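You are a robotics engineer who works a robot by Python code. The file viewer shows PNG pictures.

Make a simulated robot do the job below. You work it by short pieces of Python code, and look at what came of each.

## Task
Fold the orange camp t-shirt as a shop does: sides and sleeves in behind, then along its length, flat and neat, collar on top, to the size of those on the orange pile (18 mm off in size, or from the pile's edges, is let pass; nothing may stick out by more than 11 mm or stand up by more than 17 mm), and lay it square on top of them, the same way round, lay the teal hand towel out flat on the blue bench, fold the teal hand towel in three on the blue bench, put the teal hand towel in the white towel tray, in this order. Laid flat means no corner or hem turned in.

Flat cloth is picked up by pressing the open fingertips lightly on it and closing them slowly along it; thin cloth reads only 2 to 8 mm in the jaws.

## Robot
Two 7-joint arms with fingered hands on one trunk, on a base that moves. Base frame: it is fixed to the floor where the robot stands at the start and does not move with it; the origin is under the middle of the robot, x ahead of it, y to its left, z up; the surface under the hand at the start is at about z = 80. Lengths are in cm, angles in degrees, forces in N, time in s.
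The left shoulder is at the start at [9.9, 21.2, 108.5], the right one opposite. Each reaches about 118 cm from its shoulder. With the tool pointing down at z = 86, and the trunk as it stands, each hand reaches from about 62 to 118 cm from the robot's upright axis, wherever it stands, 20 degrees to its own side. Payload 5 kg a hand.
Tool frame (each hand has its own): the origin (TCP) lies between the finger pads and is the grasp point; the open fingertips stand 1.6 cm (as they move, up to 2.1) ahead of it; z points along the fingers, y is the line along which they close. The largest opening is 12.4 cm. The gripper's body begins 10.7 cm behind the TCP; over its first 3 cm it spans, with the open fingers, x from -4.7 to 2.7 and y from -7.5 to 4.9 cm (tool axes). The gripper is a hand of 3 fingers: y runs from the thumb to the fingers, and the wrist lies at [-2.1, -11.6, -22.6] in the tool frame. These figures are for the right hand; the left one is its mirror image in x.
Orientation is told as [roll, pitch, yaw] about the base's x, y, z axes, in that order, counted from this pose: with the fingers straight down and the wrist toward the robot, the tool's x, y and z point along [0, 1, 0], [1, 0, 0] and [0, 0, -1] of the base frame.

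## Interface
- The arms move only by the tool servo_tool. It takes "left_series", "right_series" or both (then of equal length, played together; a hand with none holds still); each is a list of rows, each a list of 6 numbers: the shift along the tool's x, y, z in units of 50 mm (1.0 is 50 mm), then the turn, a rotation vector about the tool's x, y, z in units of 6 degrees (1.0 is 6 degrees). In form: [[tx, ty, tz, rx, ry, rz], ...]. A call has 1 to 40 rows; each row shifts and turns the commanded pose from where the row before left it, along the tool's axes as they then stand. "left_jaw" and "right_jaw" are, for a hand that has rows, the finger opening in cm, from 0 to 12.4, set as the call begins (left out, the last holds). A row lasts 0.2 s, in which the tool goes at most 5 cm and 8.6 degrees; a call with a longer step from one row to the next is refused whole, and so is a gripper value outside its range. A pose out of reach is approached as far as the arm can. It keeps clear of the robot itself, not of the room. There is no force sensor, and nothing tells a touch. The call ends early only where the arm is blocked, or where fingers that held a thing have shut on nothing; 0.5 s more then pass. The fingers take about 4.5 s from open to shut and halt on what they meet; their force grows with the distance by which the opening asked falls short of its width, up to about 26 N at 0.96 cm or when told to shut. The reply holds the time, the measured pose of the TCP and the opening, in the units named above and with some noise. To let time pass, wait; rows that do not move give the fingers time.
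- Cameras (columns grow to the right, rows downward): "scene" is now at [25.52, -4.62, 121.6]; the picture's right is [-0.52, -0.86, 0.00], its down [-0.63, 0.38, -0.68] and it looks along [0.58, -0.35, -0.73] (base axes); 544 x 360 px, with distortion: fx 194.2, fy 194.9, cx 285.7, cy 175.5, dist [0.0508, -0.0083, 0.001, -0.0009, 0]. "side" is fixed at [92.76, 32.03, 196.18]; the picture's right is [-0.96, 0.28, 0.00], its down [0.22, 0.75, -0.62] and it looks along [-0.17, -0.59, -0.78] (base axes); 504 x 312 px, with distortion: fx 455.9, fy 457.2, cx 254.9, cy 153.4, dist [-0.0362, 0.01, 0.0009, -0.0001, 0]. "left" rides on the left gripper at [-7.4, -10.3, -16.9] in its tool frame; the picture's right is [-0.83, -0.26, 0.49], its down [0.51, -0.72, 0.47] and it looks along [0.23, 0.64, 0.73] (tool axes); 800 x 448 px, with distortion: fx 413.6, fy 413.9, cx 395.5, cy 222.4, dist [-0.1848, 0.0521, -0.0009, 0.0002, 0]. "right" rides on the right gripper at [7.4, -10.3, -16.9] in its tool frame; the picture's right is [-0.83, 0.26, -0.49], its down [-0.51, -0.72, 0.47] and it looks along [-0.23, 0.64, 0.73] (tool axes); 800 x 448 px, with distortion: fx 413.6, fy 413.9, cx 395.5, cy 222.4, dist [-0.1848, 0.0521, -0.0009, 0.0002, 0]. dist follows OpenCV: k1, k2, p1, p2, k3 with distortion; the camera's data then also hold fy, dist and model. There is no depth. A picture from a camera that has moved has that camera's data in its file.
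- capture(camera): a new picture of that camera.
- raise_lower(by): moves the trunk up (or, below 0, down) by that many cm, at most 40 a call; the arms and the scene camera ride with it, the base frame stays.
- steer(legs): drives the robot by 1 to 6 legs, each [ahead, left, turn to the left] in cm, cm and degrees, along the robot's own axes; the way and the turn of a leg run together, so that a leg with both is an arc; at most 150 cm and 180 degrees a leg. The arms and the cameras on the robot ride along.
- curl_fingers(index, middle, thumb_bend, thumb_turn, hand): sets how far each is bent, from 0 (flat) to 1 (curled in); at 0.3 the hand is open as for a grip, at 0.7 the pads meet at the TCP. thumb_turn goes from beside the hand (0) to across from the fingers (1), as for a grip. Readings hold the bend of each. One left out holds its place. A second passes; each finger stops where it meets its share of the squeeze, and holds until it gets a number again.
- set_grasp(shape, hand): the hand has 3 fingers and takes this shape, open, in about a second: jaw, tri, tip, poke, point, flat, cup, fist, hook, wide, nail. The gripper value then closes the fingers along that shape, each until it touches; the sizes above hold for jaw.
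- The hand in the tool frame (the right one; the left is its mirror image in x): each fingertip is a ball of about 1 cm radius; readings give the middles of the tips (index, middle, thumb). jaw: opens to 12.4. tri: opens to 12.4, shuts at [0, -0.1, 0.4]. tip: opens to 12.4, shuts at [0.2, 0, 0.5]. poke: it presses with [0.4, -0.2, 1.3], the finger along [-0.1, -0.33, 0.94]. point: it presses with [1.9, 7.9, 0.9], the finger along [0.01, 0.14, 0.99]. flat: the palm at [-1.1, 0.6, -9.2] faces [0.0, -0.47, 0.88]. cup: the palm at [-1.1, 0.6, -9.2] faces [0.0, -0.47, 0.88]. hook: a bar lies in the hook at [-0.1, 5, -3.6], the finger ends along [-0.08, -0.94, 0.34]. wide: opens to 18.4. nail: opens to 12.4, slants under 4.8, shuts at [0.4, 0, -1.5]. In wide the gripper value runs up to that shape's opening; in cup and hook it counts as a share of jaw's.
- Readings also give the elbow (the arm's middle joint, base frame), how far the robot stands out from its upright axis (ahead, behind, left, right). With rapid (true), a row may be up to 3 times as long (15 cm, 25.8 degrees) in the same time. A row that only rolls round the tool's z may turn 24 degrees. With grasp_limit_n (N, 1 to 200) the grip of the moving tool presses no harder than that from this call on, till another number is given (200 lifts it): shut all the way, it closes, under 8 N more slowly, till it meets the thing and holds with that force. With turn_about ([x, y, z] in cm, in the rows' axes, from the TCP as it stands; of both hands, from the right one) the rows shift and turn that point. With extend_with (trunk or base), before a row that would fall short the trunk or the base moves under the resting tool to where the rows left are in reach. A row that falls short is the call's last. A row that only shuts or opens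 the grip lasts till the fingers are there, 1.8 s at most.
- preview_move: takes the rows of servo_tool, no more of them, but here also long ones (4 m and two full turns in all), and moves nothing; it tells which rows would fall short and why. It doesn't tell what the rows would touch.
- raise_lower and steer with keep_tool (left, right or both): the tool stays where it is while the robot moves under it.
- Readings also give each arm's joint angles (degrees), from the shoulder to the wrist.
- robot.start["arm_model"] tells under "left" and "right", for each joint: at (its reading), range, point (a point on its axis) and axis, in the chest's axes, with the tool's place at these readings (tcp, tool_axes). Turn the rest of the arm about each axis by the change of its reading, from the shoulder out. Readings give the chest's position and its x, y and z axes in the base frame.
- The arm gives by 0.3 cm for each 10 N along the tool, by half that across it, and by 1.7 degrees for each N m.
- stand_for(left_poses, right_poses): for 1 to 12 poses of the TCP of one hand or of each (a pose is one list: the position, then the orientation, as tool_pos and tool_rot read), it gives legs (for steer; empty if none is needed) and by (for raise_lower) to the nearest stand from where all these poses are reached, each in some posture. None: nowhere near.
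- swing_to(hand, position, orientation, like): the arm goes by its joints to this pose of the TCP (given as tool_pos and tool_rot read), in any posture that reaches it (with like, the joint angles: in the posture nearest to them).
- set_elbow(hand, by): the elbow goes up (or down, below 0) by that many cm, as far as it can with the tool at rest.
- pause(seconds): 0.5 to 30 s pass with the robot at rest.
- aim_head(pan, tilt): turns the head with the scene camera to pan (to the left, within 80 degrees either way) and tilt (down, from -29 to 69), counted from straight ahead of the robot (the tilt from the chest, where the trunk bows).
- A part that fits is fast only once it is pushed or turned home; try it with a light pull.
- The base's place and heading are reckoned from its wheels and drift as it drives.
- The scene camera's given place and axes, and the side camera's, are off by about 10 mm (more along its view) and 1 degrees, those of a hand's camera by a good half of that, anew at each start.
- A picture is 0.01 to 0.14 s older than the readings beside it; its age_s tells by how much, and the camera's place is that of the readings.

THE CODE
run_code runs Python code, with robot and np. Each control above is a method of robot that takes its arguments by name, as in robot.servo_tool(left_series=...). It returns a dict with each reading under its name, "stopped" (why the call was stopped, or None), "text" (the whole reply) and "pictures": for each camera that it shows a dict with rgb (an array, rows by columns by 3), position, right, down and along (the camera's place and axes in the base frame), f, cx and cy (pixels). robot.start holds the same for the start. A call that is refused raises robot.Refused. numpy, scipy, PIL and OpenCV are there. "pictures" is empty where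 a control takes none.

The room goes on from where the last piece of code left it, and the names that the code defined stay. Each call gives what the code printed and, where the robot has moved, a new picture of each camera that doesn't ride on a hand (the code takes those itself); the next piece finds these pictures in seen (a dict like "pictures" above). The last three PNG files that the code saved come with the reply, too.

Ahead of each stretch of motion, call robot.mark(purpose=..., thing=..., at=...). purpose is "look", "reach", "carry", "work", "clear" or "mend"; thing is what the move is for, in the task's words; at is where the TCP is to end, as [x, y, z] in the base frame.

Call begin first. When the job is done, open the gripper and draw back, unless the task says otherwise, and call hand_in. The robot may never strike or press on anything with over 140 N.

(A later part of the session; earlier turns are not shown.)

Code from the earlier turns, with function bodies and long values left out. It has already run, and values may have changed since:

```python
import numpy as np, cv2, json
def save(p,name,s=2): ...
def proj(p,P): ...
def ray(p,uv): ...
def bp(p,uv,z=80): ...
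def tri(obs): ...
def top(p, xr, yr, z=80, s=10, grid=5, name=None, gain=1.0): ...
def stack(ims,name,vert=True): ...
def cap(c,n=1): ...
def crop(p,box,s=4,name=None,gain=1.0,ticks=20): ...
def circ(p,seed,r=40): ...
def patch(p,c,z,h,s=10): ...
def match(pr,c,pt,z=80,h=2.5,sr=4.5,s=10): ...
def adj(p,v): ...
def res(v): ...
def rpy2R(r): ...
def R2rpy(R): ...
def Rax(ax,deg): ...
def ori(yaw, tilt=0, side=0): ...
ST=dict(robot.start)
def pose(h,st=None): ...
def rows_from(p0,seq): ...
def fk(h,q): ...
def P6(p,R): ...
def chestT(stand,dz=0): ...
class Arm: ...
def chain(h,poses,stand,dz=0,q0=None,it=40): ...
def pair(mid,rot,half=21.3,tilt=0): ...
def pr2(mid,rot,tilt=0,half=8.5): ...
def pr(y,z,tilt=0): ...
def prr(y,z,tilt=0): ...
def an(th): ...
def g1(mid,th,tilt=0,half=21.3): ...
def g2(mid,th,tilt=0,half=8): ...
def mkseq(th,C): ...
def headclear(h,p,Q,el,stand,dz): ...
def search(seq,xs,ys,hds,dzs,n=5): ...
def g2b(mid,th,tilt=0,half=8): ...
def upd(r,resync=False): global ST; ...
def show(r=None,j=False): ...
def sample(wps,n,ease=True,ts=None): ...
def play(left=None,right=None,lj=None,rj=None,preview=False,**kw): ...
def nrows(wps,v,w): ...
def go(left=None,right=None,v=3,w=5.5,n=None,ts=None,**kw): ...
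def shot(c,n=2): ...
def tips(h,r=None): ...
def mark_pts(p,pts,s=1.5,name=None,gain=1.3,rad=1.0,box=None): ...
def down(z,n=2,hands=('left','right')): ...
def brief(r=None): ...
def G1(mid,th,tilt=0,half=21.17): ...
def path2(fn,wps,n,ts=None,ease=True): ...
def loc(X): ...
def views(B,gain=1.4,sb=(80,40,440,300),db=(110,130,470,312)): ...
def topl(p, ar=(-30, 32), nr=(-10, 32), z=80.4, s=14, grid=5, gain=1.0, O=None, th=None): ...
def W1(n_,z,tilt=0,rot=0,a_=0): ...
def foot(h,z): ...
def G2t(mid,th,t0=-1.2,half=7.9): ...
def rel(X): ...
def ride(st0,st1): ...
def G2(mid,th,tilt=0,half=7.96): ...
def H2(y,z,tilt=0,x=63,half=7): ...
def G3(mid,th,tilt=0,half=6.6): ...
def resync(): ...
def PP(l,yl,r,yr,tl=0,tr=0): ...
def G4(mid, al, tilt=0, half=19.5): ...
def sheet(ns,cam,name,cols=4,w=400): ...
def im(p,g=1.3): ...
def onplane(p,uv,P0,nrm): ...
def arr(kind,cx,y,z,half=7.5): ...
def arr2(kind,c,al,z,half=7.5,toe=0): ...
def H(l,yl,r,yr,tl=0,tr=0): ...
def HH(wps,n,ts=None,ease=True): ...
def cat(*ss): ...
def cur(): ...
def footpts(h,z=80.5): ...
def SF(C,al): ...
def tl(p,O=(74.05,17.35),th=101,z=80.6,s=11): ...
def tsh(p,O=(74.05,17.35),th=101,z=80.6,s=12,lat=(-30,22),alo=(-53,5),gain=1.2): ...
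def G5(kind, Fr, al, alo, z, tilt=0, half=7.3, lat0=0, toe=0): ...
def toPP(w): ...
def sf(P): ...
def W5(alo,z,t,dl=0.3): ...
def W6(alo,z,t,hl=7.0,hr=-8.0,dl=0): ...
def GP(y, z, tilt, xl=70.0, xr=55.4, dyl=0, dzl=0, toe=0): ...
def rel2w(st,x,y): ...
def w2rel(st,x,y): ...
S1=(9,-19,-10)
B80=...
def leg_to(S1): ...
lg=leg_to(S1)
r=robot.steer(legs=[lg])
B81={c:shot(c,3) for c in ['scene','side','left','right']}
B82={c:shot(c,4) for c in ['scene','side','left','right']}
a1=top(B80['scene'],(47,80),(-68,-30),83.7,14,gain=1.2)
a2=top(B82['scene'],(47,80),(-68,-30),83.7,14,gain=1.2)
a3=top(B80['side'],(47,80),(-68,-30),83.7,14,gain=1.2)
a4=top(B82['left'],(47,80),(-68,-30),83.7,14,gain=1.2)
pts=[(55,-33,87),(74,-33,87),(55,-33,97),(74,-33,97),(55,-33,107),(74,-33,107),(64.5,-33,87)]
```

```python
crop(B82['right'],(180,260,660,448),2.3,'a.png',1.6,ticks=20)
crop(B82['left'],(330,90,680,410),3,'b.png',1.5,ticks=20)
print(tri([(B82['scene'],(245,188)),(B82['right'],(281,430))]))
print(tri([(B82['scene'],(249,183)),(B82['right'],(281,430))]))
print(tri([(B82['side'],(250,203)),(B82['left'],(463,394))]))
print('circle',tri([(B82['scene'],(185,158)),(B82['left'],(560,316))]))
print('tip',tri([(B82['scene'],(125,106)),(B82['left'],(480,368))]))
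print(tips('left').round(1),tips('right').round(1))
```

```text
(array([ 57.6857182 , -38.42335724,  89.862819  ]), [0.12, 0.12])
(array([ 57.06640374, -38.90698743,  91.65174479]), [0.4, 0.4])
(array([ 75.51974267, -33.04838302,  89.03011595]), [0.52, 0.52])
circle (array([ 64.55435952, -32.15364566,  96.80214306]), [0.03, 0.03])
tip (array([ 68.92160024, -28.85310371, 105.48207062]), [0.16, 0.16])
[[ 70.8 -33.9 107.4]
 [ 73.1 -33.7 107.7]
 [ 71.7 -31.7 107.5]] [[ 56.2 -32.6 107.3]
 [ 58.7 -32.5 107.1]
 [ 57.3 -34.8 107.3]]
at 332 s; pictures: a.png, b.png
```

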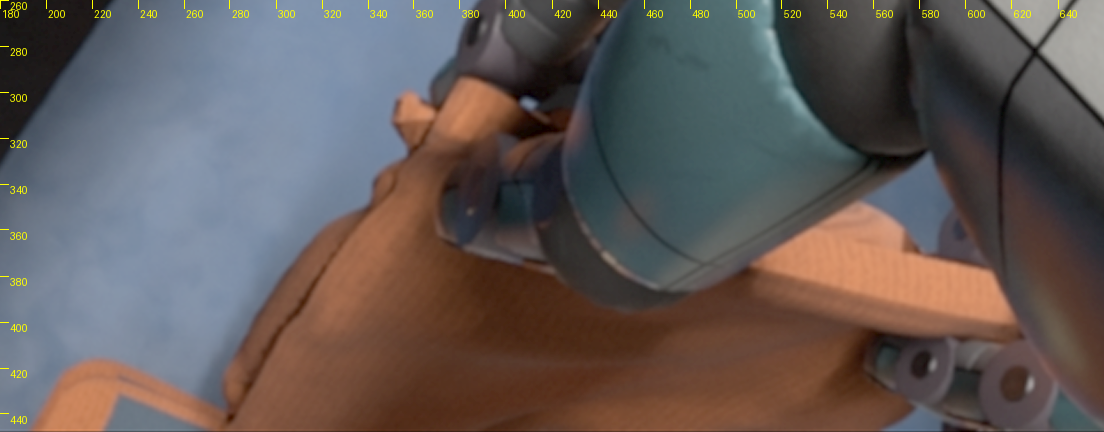

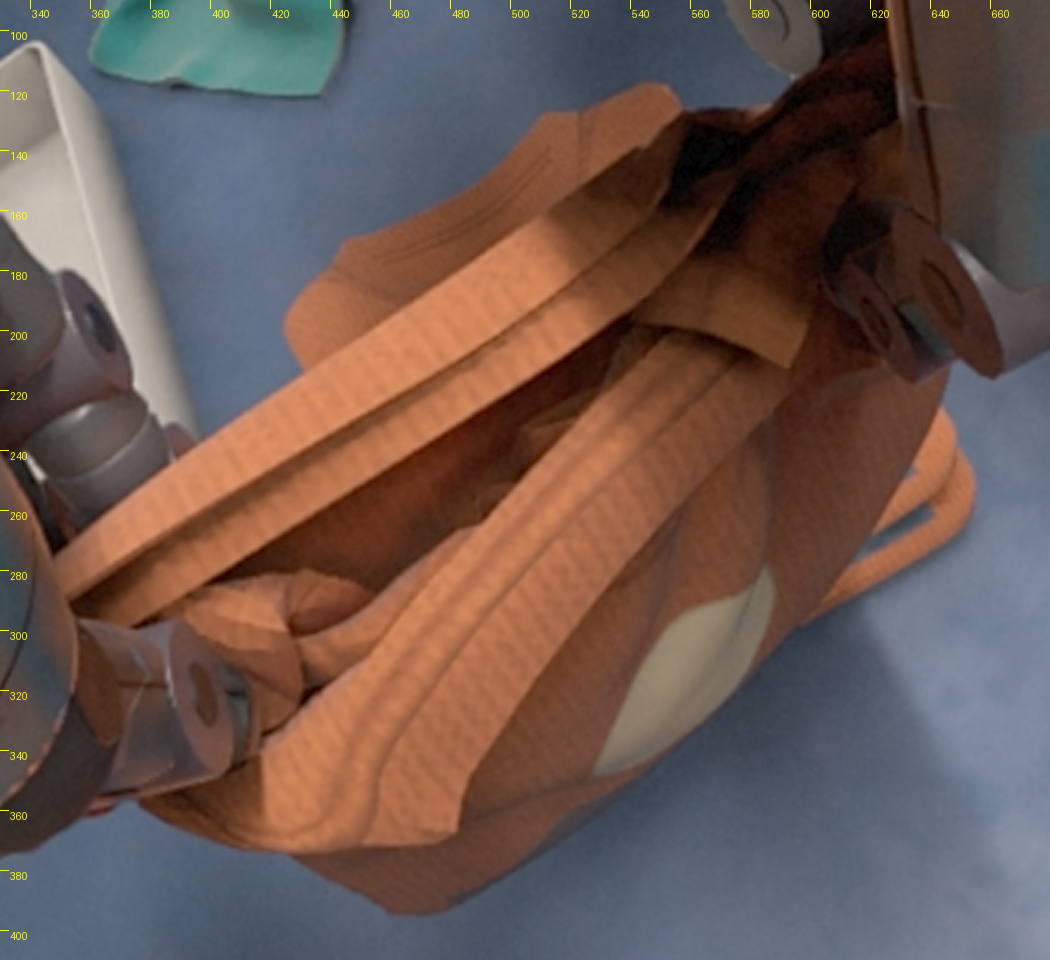

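```python
w0=cur()
w1=[68.8,-37.6,105.4,-90,12, 54.4,-37.6,105.4,90,-20]
s=HH([w0,w1],8)
r=play(**s,preview=True)
if r['text'].startswith('every row'):
    robot.mark(purpose='carry',thing='orange camp t-shirt',at=[54.6,-57.3,87.5])
    r=play(**s); show(j=True)
    B83={c:shot(c,2) for c in ['scene','side','left','right']}
    stack([im(B83['left'],1.3),im(B83['right'],1.3)],'a.png',True)
    crop(B83['side'],(200,90,380,240),5,'b.png',1.4)
    crop(B83['scene'],(140,60,340,240),5,'c.png',1.3)
```

```text
every row is in reach
left fingertips at the last pose, as now bent (base frame): [[68.1, -38.4, 104.8], [70.5, -38.3, 105.0], [69.0, -36.4, 105.4]]
right fingertips at the last pose, as now bent (base frame): [[53.5, -37.1, 105.0], [56.0, -36.8, 105.0], [54.6, -39.1, 104.2]]
t 334.4 stopped None
left [68.86, -37.67, 105.46] [-0.1, 12.2, -89.9] w 0.0 err [ 0.06 -0.07  0.06] 0.3 [0.7, 0.71, 0.7, 1.0] ([141.3, 28.1, -81.3, 105.1, 107.3, -76.6, 0.0], [67.4, 12.01, 120.2])
right [54.52, -37.64, 105.27] [0.3, -20.0, 89.9] w 0.0 err [ 0.12 -0.04 -0.13] 0.3 [0.7, 0.7, 0.68, 1.0] ([-36.4, 110.8, 90.9, 128.5, 145.2, -56.7, -48.4], [26.49, -87.51, 114.4])
at 336 s; pictures: scene, side, a.png, b.png, c.png
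```

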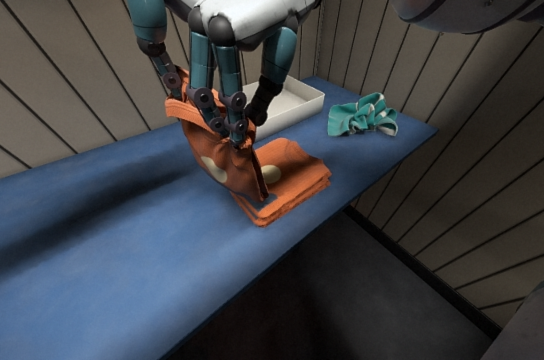

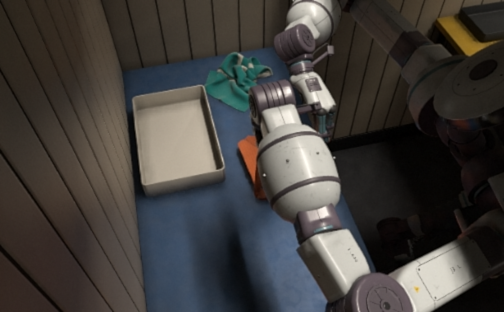

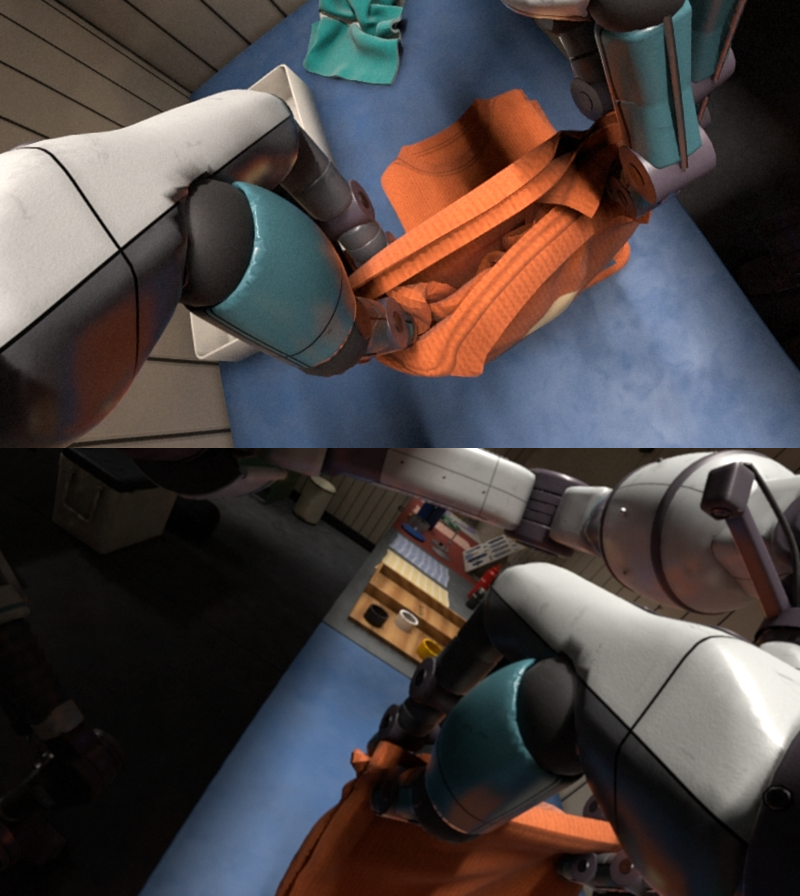

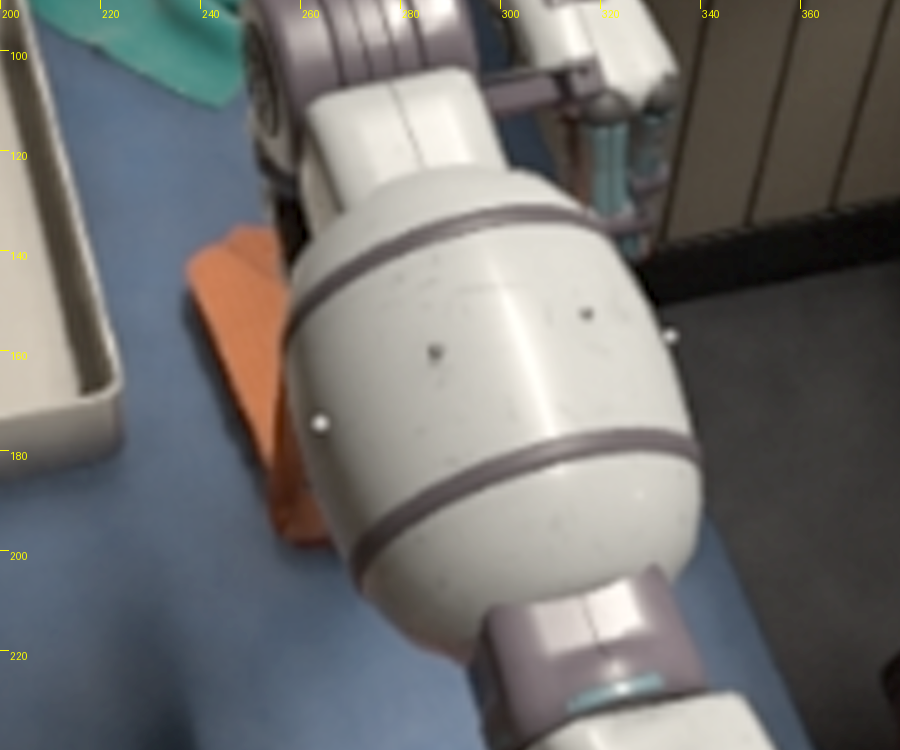

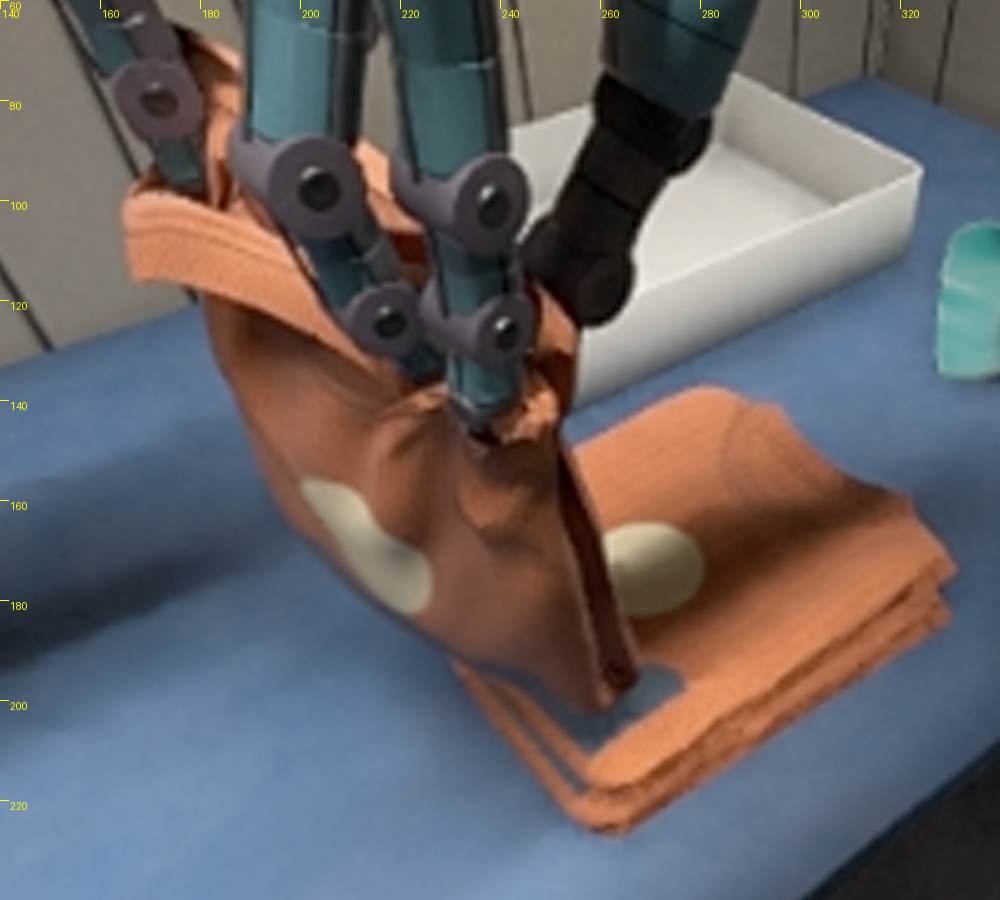

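```python
B84={c:shot(c,4) for c in ['scene','side','left','right']}
for z in [84,85,86,87,88]:
    print(z,'near',bp(B84['scene'],(262.5,197.5),z).round(1),'mid',bp(B84['scene'],(228,190),z).round(1),'side far',bp(B84['side'],(257.5,198),z).round(1))
print('circle',tri([(B84['scene'],(213,169)),(B84['left'],(560,305))]))
crop(B84['scene'],(170,130,300,240),8,'c.png',1.5)
crop(B84['side'],(230,160,320,240),8,'b.png',1.6)
```

```text
84 near [[ 57.2 -41.9  84. ]] mid [[ 64.2 -37.2  84. ]] side far [[ 72.4 -37.7  84. ]]
85 near [[ 56.6 -41.5  85. ]] mid [[ 63.4 -36.9  85. ]] side far [[ 72.6 -37.   85. ]]
86 near [[ 55.9 -41.2  86. ]] mid [[ 62.6 -36.7  86. ]] side far [[ 72.7 -36.4  86. ]]
87 near [[ 55.3 -40.8  87. ]] mid [[ 61.7 -36.4  87. ]] side far [[ 72.9 -35.8  87. ]]
88 near [[ 54.7 -40.4  88. ]] mid [[ 60.9 -36.2  88. ]] side far [[ 73.1 -35.2  88. ]]
circle (array([ 61.45290144, -35.15298812,  94.57278051]), [0.07, 0.07])
at 336 s; pictures: c.png, b.png
```

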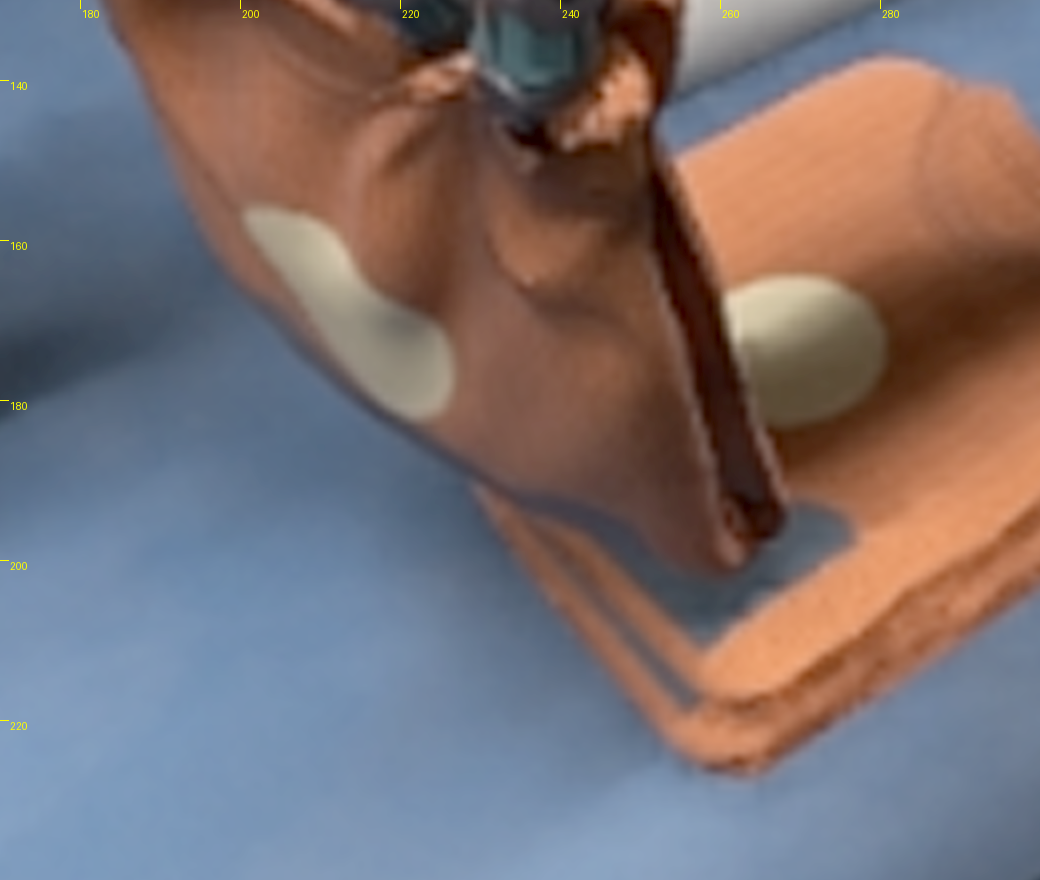

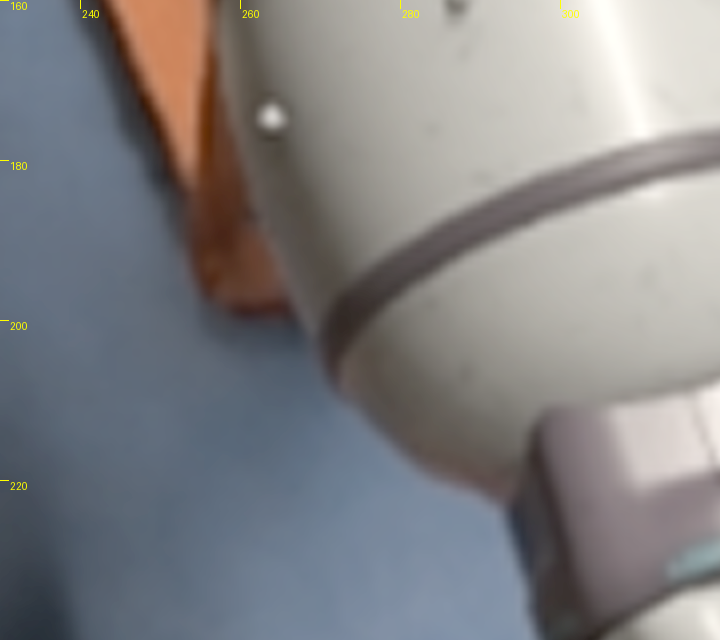

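```python
w0=cur()
W=[w0,
 [68.8,-36.4,102.9,-90,14, 54.4,-35.0,102.2,90,-22],
 [68.8,-42.5,102.0,-90,16, 54.4,-42.0,101.3,90,-23],
 [68.9,-49.3,98.3,-90,20, 54.4,-49.0,97.8,90,-25],
 [68.9,-54.0,93.2,-90,23, 54.4,-53.8,92.8,90,-27],
 [69.0,-56.0,89.8,-90,25, 54.4,-55.8,89.6,90,-28]]
s=HH(W,20,ts=[0,5,11,17,23,28])
r=play(**s,preview=True)
if r['text'].startswith('every row'):
    r=play(**s); show(j=True)
    B85={c:shot(c,3) for c in ['scene','side','left','right']}
    stack([im(B85['left'],1.3),im(B85['right'],1.3)],'a.png',True)
    stack([top(B85['side'],(47,80),(-68,-30),84.7,14,gain=1.3),top(B85['scene'],(47,80),(-68,-30),84.7,14,gain=1.3)],'b.png',False)
    crop(B85['scene'],(200,100,360,240),6,'c.png',1.3)
```

```text
every row is in reach
left fingertips at the last pose, as now bent (base frame): [[68.3, -56.6, 89.1], [70.7, -56.5, 89.3], [69.2, -54.8, 90.1]]
right fingertips at the last pose, as now bent (base frame): [[53.5, -55.2, 89.3], [56.0, -55.0, 89.2], [54.6, -57.2, 88.2]]
t 340.9 stopped None
left [69.04, -55.94, 89.92] [-0.2, 24.9, -89.9] w 0.0 err [0.04 0.06 0.12] 0.3 [0.7, 0.71, 0.7, 1.0] ([135.7, 0.9, -93.2, 82.2, 99.6, -76.2, 1.2], [68.49, -10.7, 115.89])
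right [54.57, -55.78, 89.47] [-0.1, -27.9, 90.0] w 0.0 err [ 0.17  0.02 -0.13] 0.1 [0.7, 0.7, 0.68, 1.0] ([-51.9, 95.2, 82.6, 116.3, 152.6, -68.4, -85.5], [14.4, -89.3, 108.09])
at 341 s; pictures: scene, side, a.png, b.png, c.png
```

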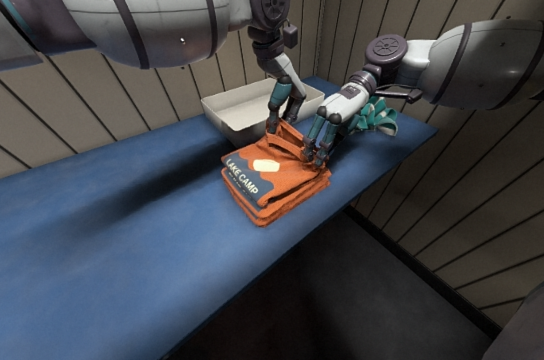

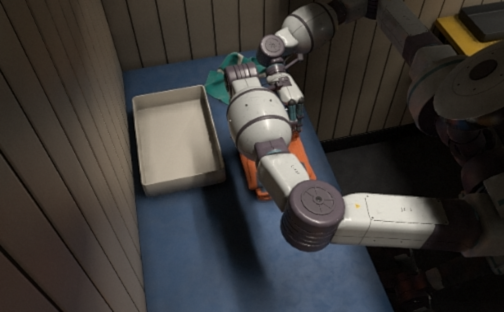

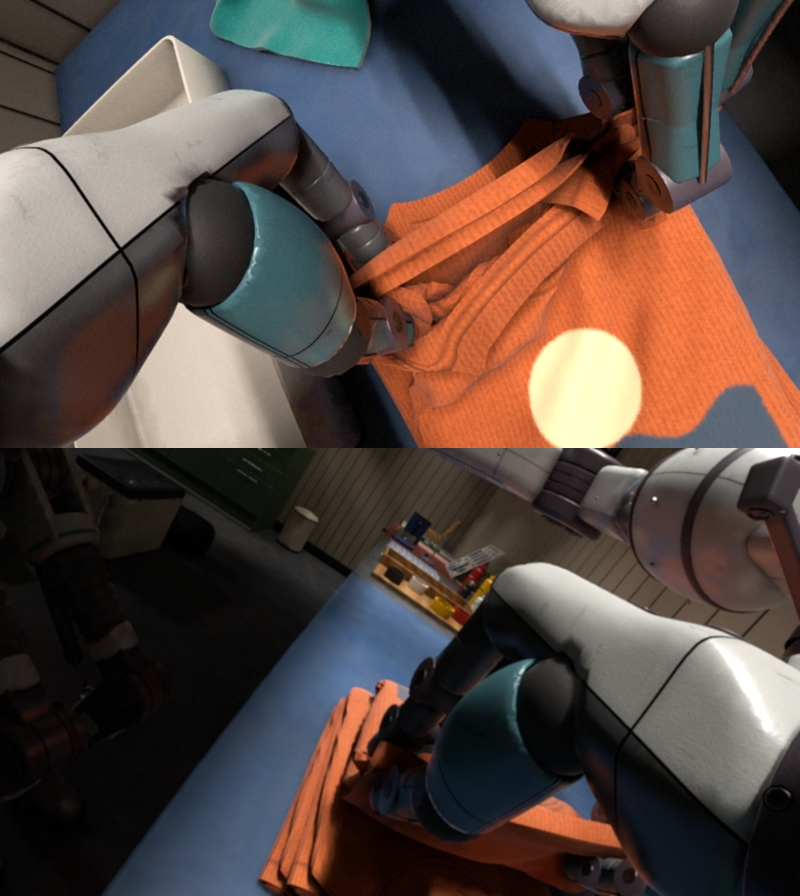

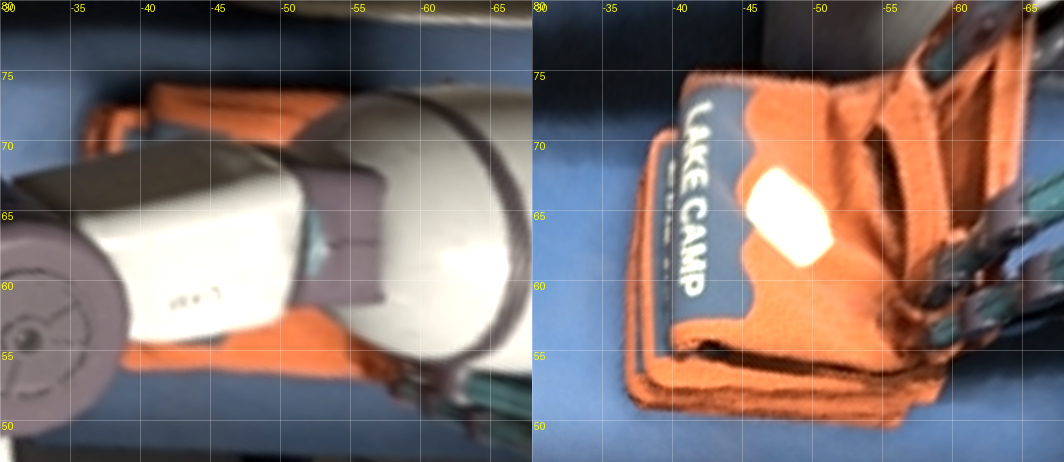

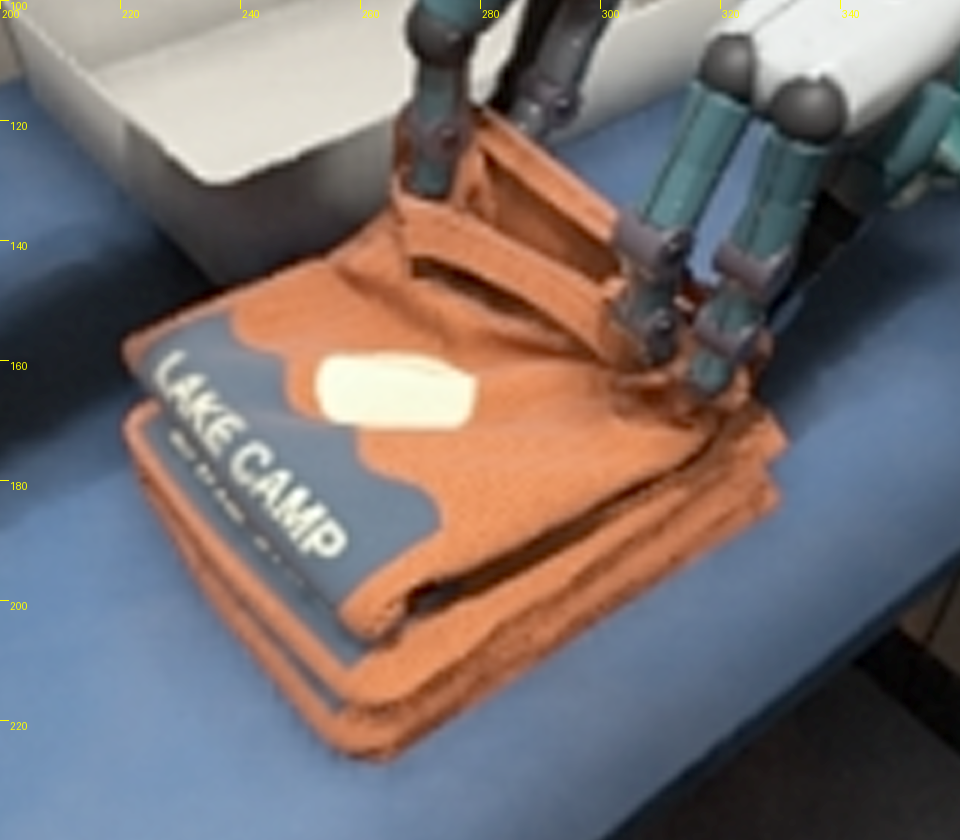

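```python
B86={c:shot(c,4) for c in ['scene','side','left','right']}
print('circle',tri([(B86['scene'],(266,165.5)),(B86['left'],(584,388))]))
crop(B86['side'],(230,120,340,215),9,'b.png',1.4)
crop(B86['right'],(240,200,480,448),4,'a.png',1.6)
crop(B86['left'],(330,90,800,448),2.4,'c.png',1.1)
```

```text
circle (array([ 62.70828921, -47.36633537,  86.48277651]), [0.05, 0.05])
at 341 s; pictures: b.png, a.png, c.png
```

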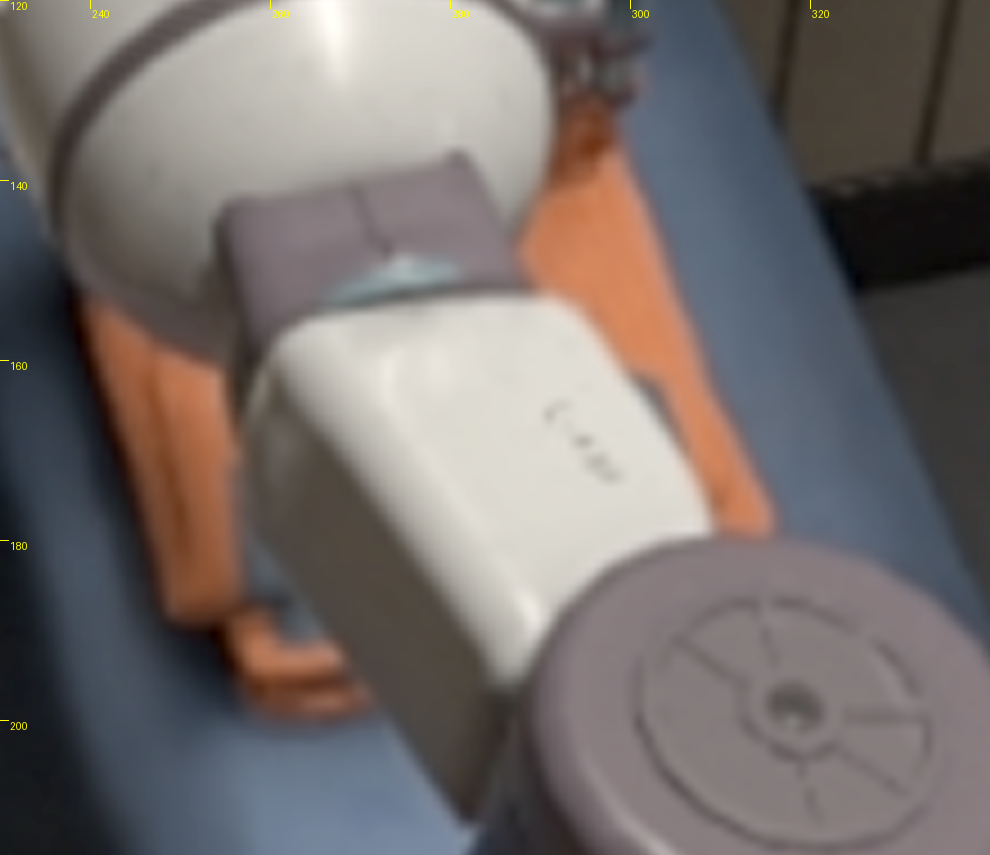

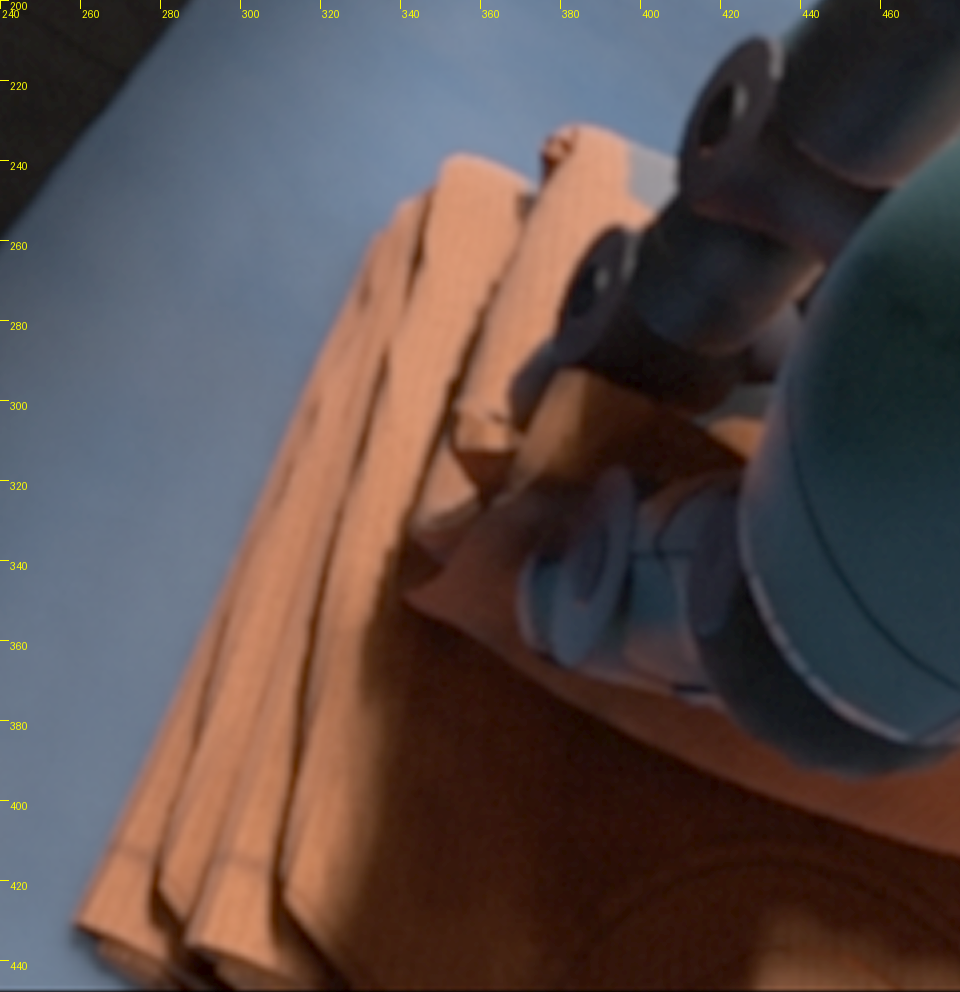

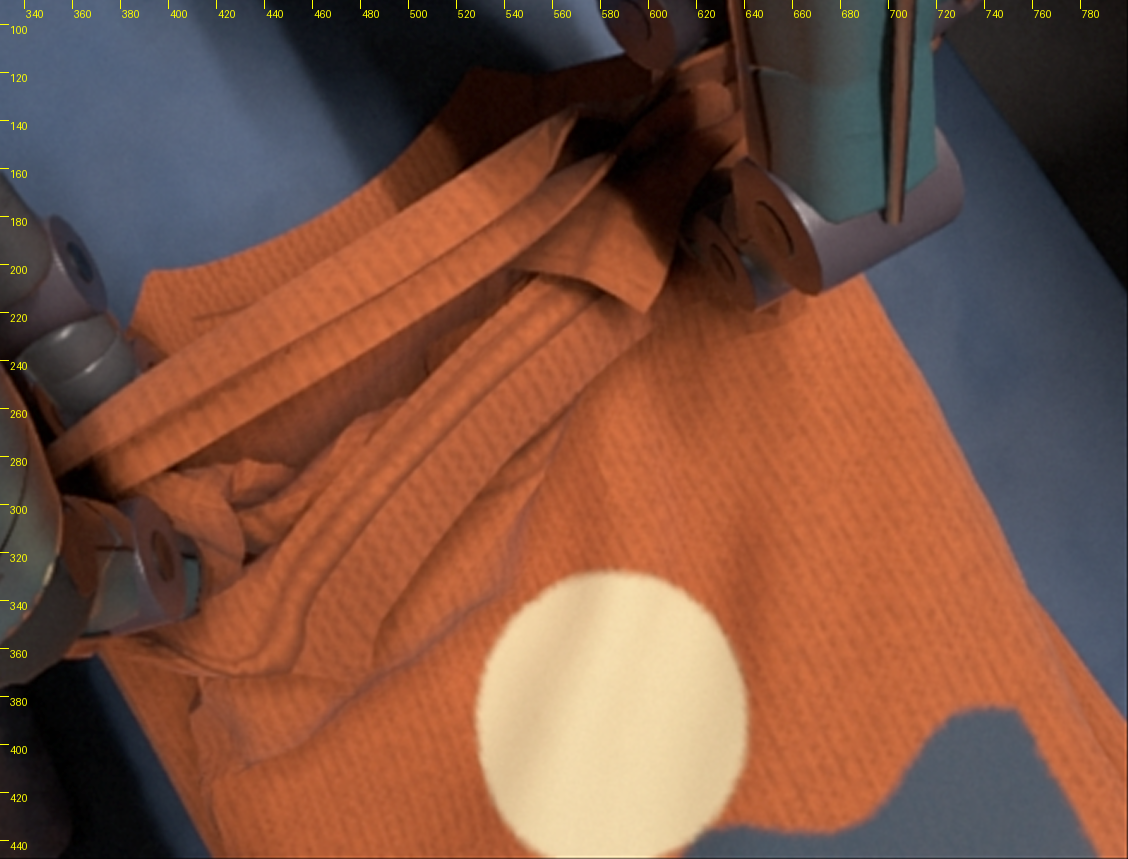

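```python
def foldc(B,uvn,uvr): print('near',tri([(B['scene'],uvn),(B['right'],uvr)]))
foldc(B86,(262,203),(381,236))
print('far',tri([(B86['scene'],(221,159)),(B86['side'],(250,188))]))
w0=cur()
W=[w0,[68.8,-55.6,87.8,-90,27, 54.3,-55.7,87.9,90,-29],[68.6,-54.4,86.9,-90,28, 54.1,-55.0,87.2,90,-30]]
s=HH(W,7)
r=play(**s,preview=True)
if r['text'].startswith('every row'):
    r=play(**s); show(j=True)
    B87={c:shot(c,3) for c in ['scene','side','left','right']}
    stack([im(B87['left'],1.1),im(B87['right'],1.3)],'a.png',True)
    stack([top(B87['side'],(47,80),(-68,-30),84.7,14,gain=1.3),top(B87['scene'],(47,80),(-68,-30),84.7,14,gain=1.3)],'b.png',False)
    crop(B87['scene'],(200,100,360,240),6,'c.png',1.1)
```

```text
near (array([ 55.17660387, -40.4461798 ,  85.34276307]), [0.09, 0.09])
far (array([ 73.67989404, -40.87019771,  85.03650621]), [0.09, 0.09])
every row is in reach
left fingertips at the last pose, as now bent (base frame): [[67.9, -55.0, 86.2], [70.3, -54.9, 86.4], [68.8, -53.2, 87.2]]
right fingertips at the last pose, as now bent (base frame): [[53.2, -54.4, 86.9], [55.7, -54.1, 86.9], [54.4, -56.3, 85.8]]
t 342.9 stopped None
left [68.65, -54.45, 87.14] [-0.2, 27.8, -90.0] w 0.0 err [ 0.05 -0.05  0.24] 0.3 [0.7, 0.71, 0.7, 1.0] ([134.4, 1.2, -94.7, 83.5, 98.4, -77.3, 1.9], [68.7, -10.51, 114.7])
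right [54.22, -55.02, 87.17] [0.1, -30.1, 89.8] w 0.0 err [ 0.12 -0.02 -0.03] 0.2 [0.7, 0.7, 0.68, 1.0] ([-53.5, 95.4, 80.3, 116.4, 154.4, -66.5, -89.5], [14.5, -89.31, 107.7])
at 349 s; pictures: scene, side, a.png, b.png, c.png
```

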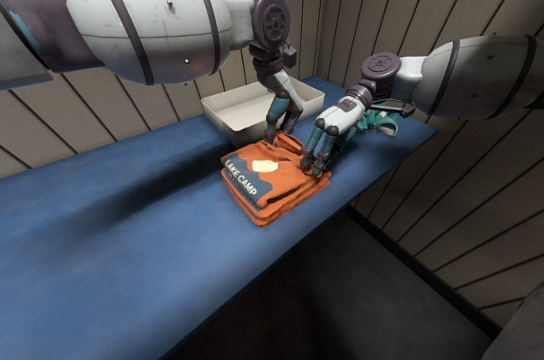

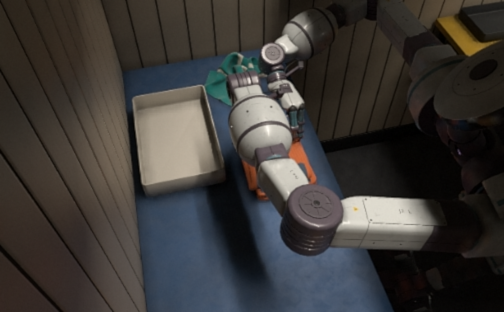

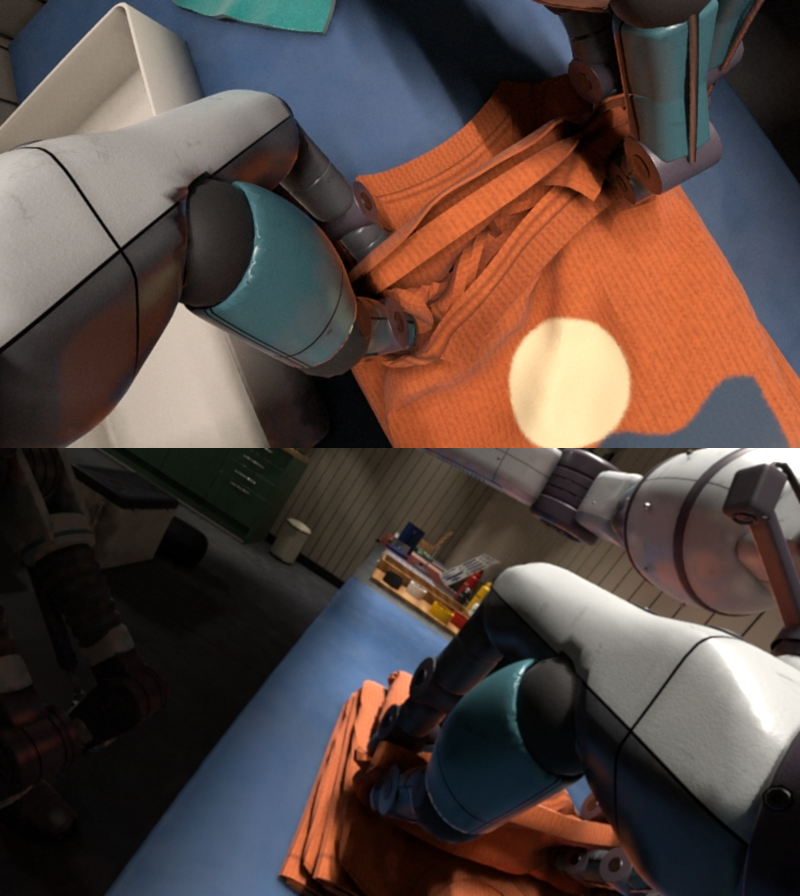

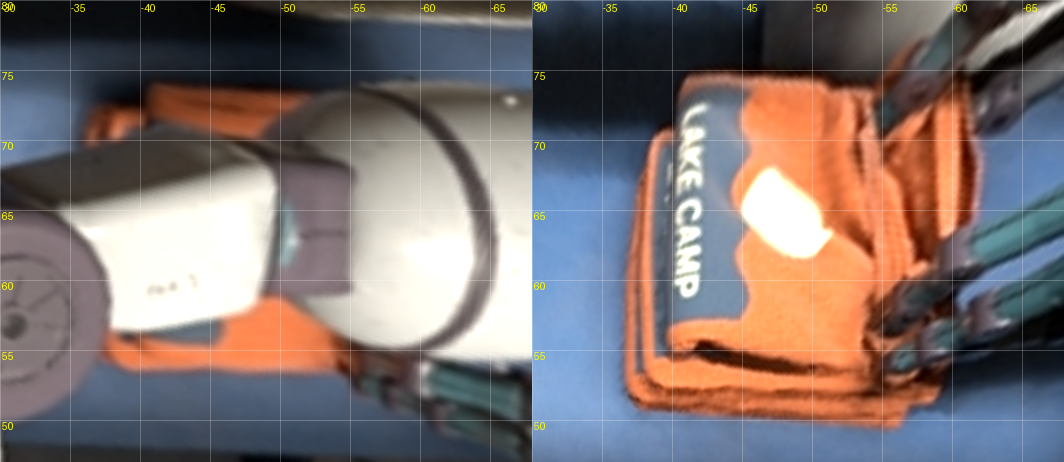

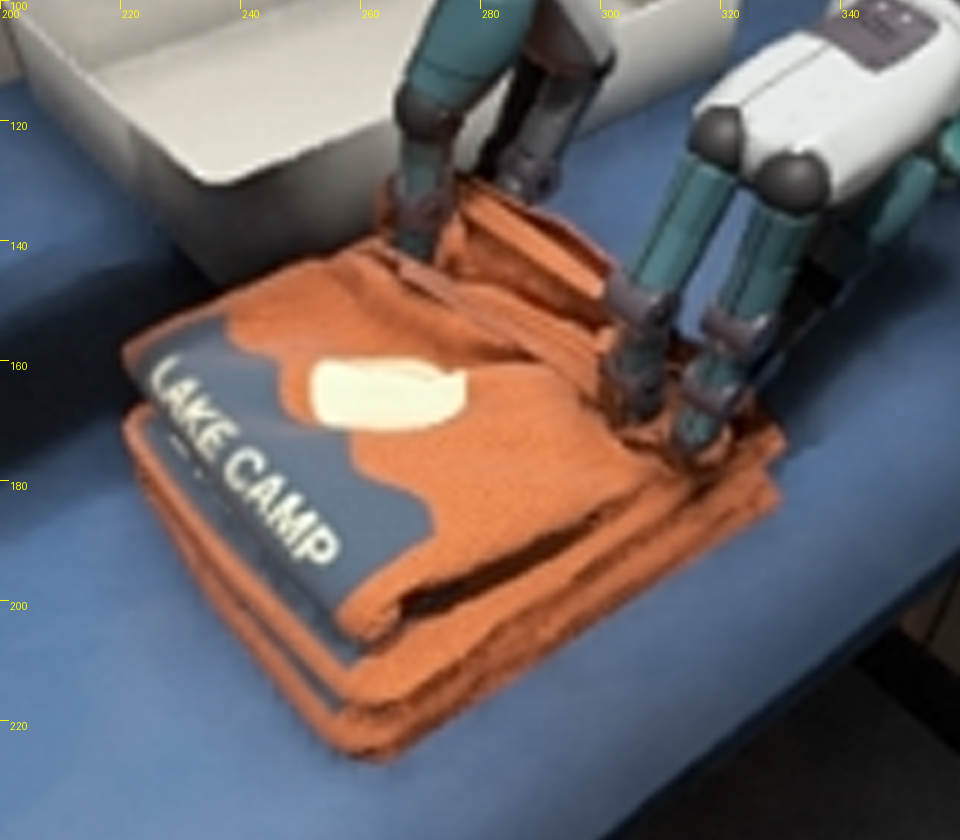

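```python
w0=cur()
W=[w0,
 [68.6,-53.0,92.5,-90,24, 54.2,-53.0,92.3,90,-27],
 [68.0,-46.0,101.0,-90,18, 53.6,-46.0,100.6,90,-23],
 [67.2,-38.0,105.8,-90,13, 52.8,-37.8,105.4,90,-21],
 [67.0,-35.4,105.0,-90,13, 52.6,-34.8,104.4,90,-21],
 [67.0,-35.2,103.0,-90,14, 52.6,-34.4,102.3,90,-22]]
s=HH(W,22,ts=[0,5,12,19,24,28])
r=play(**s,preview=True)
if r['text'].startswith('every row'):
    robot.mark(purpose='mend',thing='orange camp t-shirt',at=[52.6,-34.4,102.3])
    r=play(**s); show(j=True)
    B88={c:shot(c,3) for c in ['scene','side','left','right']}
    stack([im(B88['left'],1.1),im(B88['right'],1.3)],'a.png',True)
    crop(B88['side'],(230,140,340,240),8,'b.png',1.4)
    crop(B88['scene'],(140,80,320,240),6,'c.png',1.3)
```

```text
every row is in reach
left fingertips at the last pose, as now bent (base frame): [[66.1, -35.9, 102.4], [68.6, -35.8, 102.6], [67.1, -33.9, 103.0]]
right fingertips at the last pose, as now bent (base frame): [[51.7, -33.9, 101.9], [54.2, -33.5, 101.8], [52.9, -35.9, 101.2]]
t 358.9 stopped None
left [67.11, -35.15, 103.06] [-0.1, 14.0, -90.0] w 0.0 err [0.11 0.05 0.06] 0.1 [0.7, 0.71, 0.7, 1.0] ([140.2, 30.6, -81.9, 109.9, 106.0, -76.9, 1.8], [67.11, 13.99, 119.1])
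right [52.69, -34.41, 102.2] [0.1, -22.1, 89.8] w 0.0 err [ 0.09 -0.01 -0.1 ] 0.2 [0.7, 0.7, 0.68, 1.0] ([-32.5, 111.0, 82.1, 133.6, 145.6, -48.1, -50.9], [26.3, -87.39, 115.3])
at 360 s; pictures: scene, side, a.png, b.png, c.png
```

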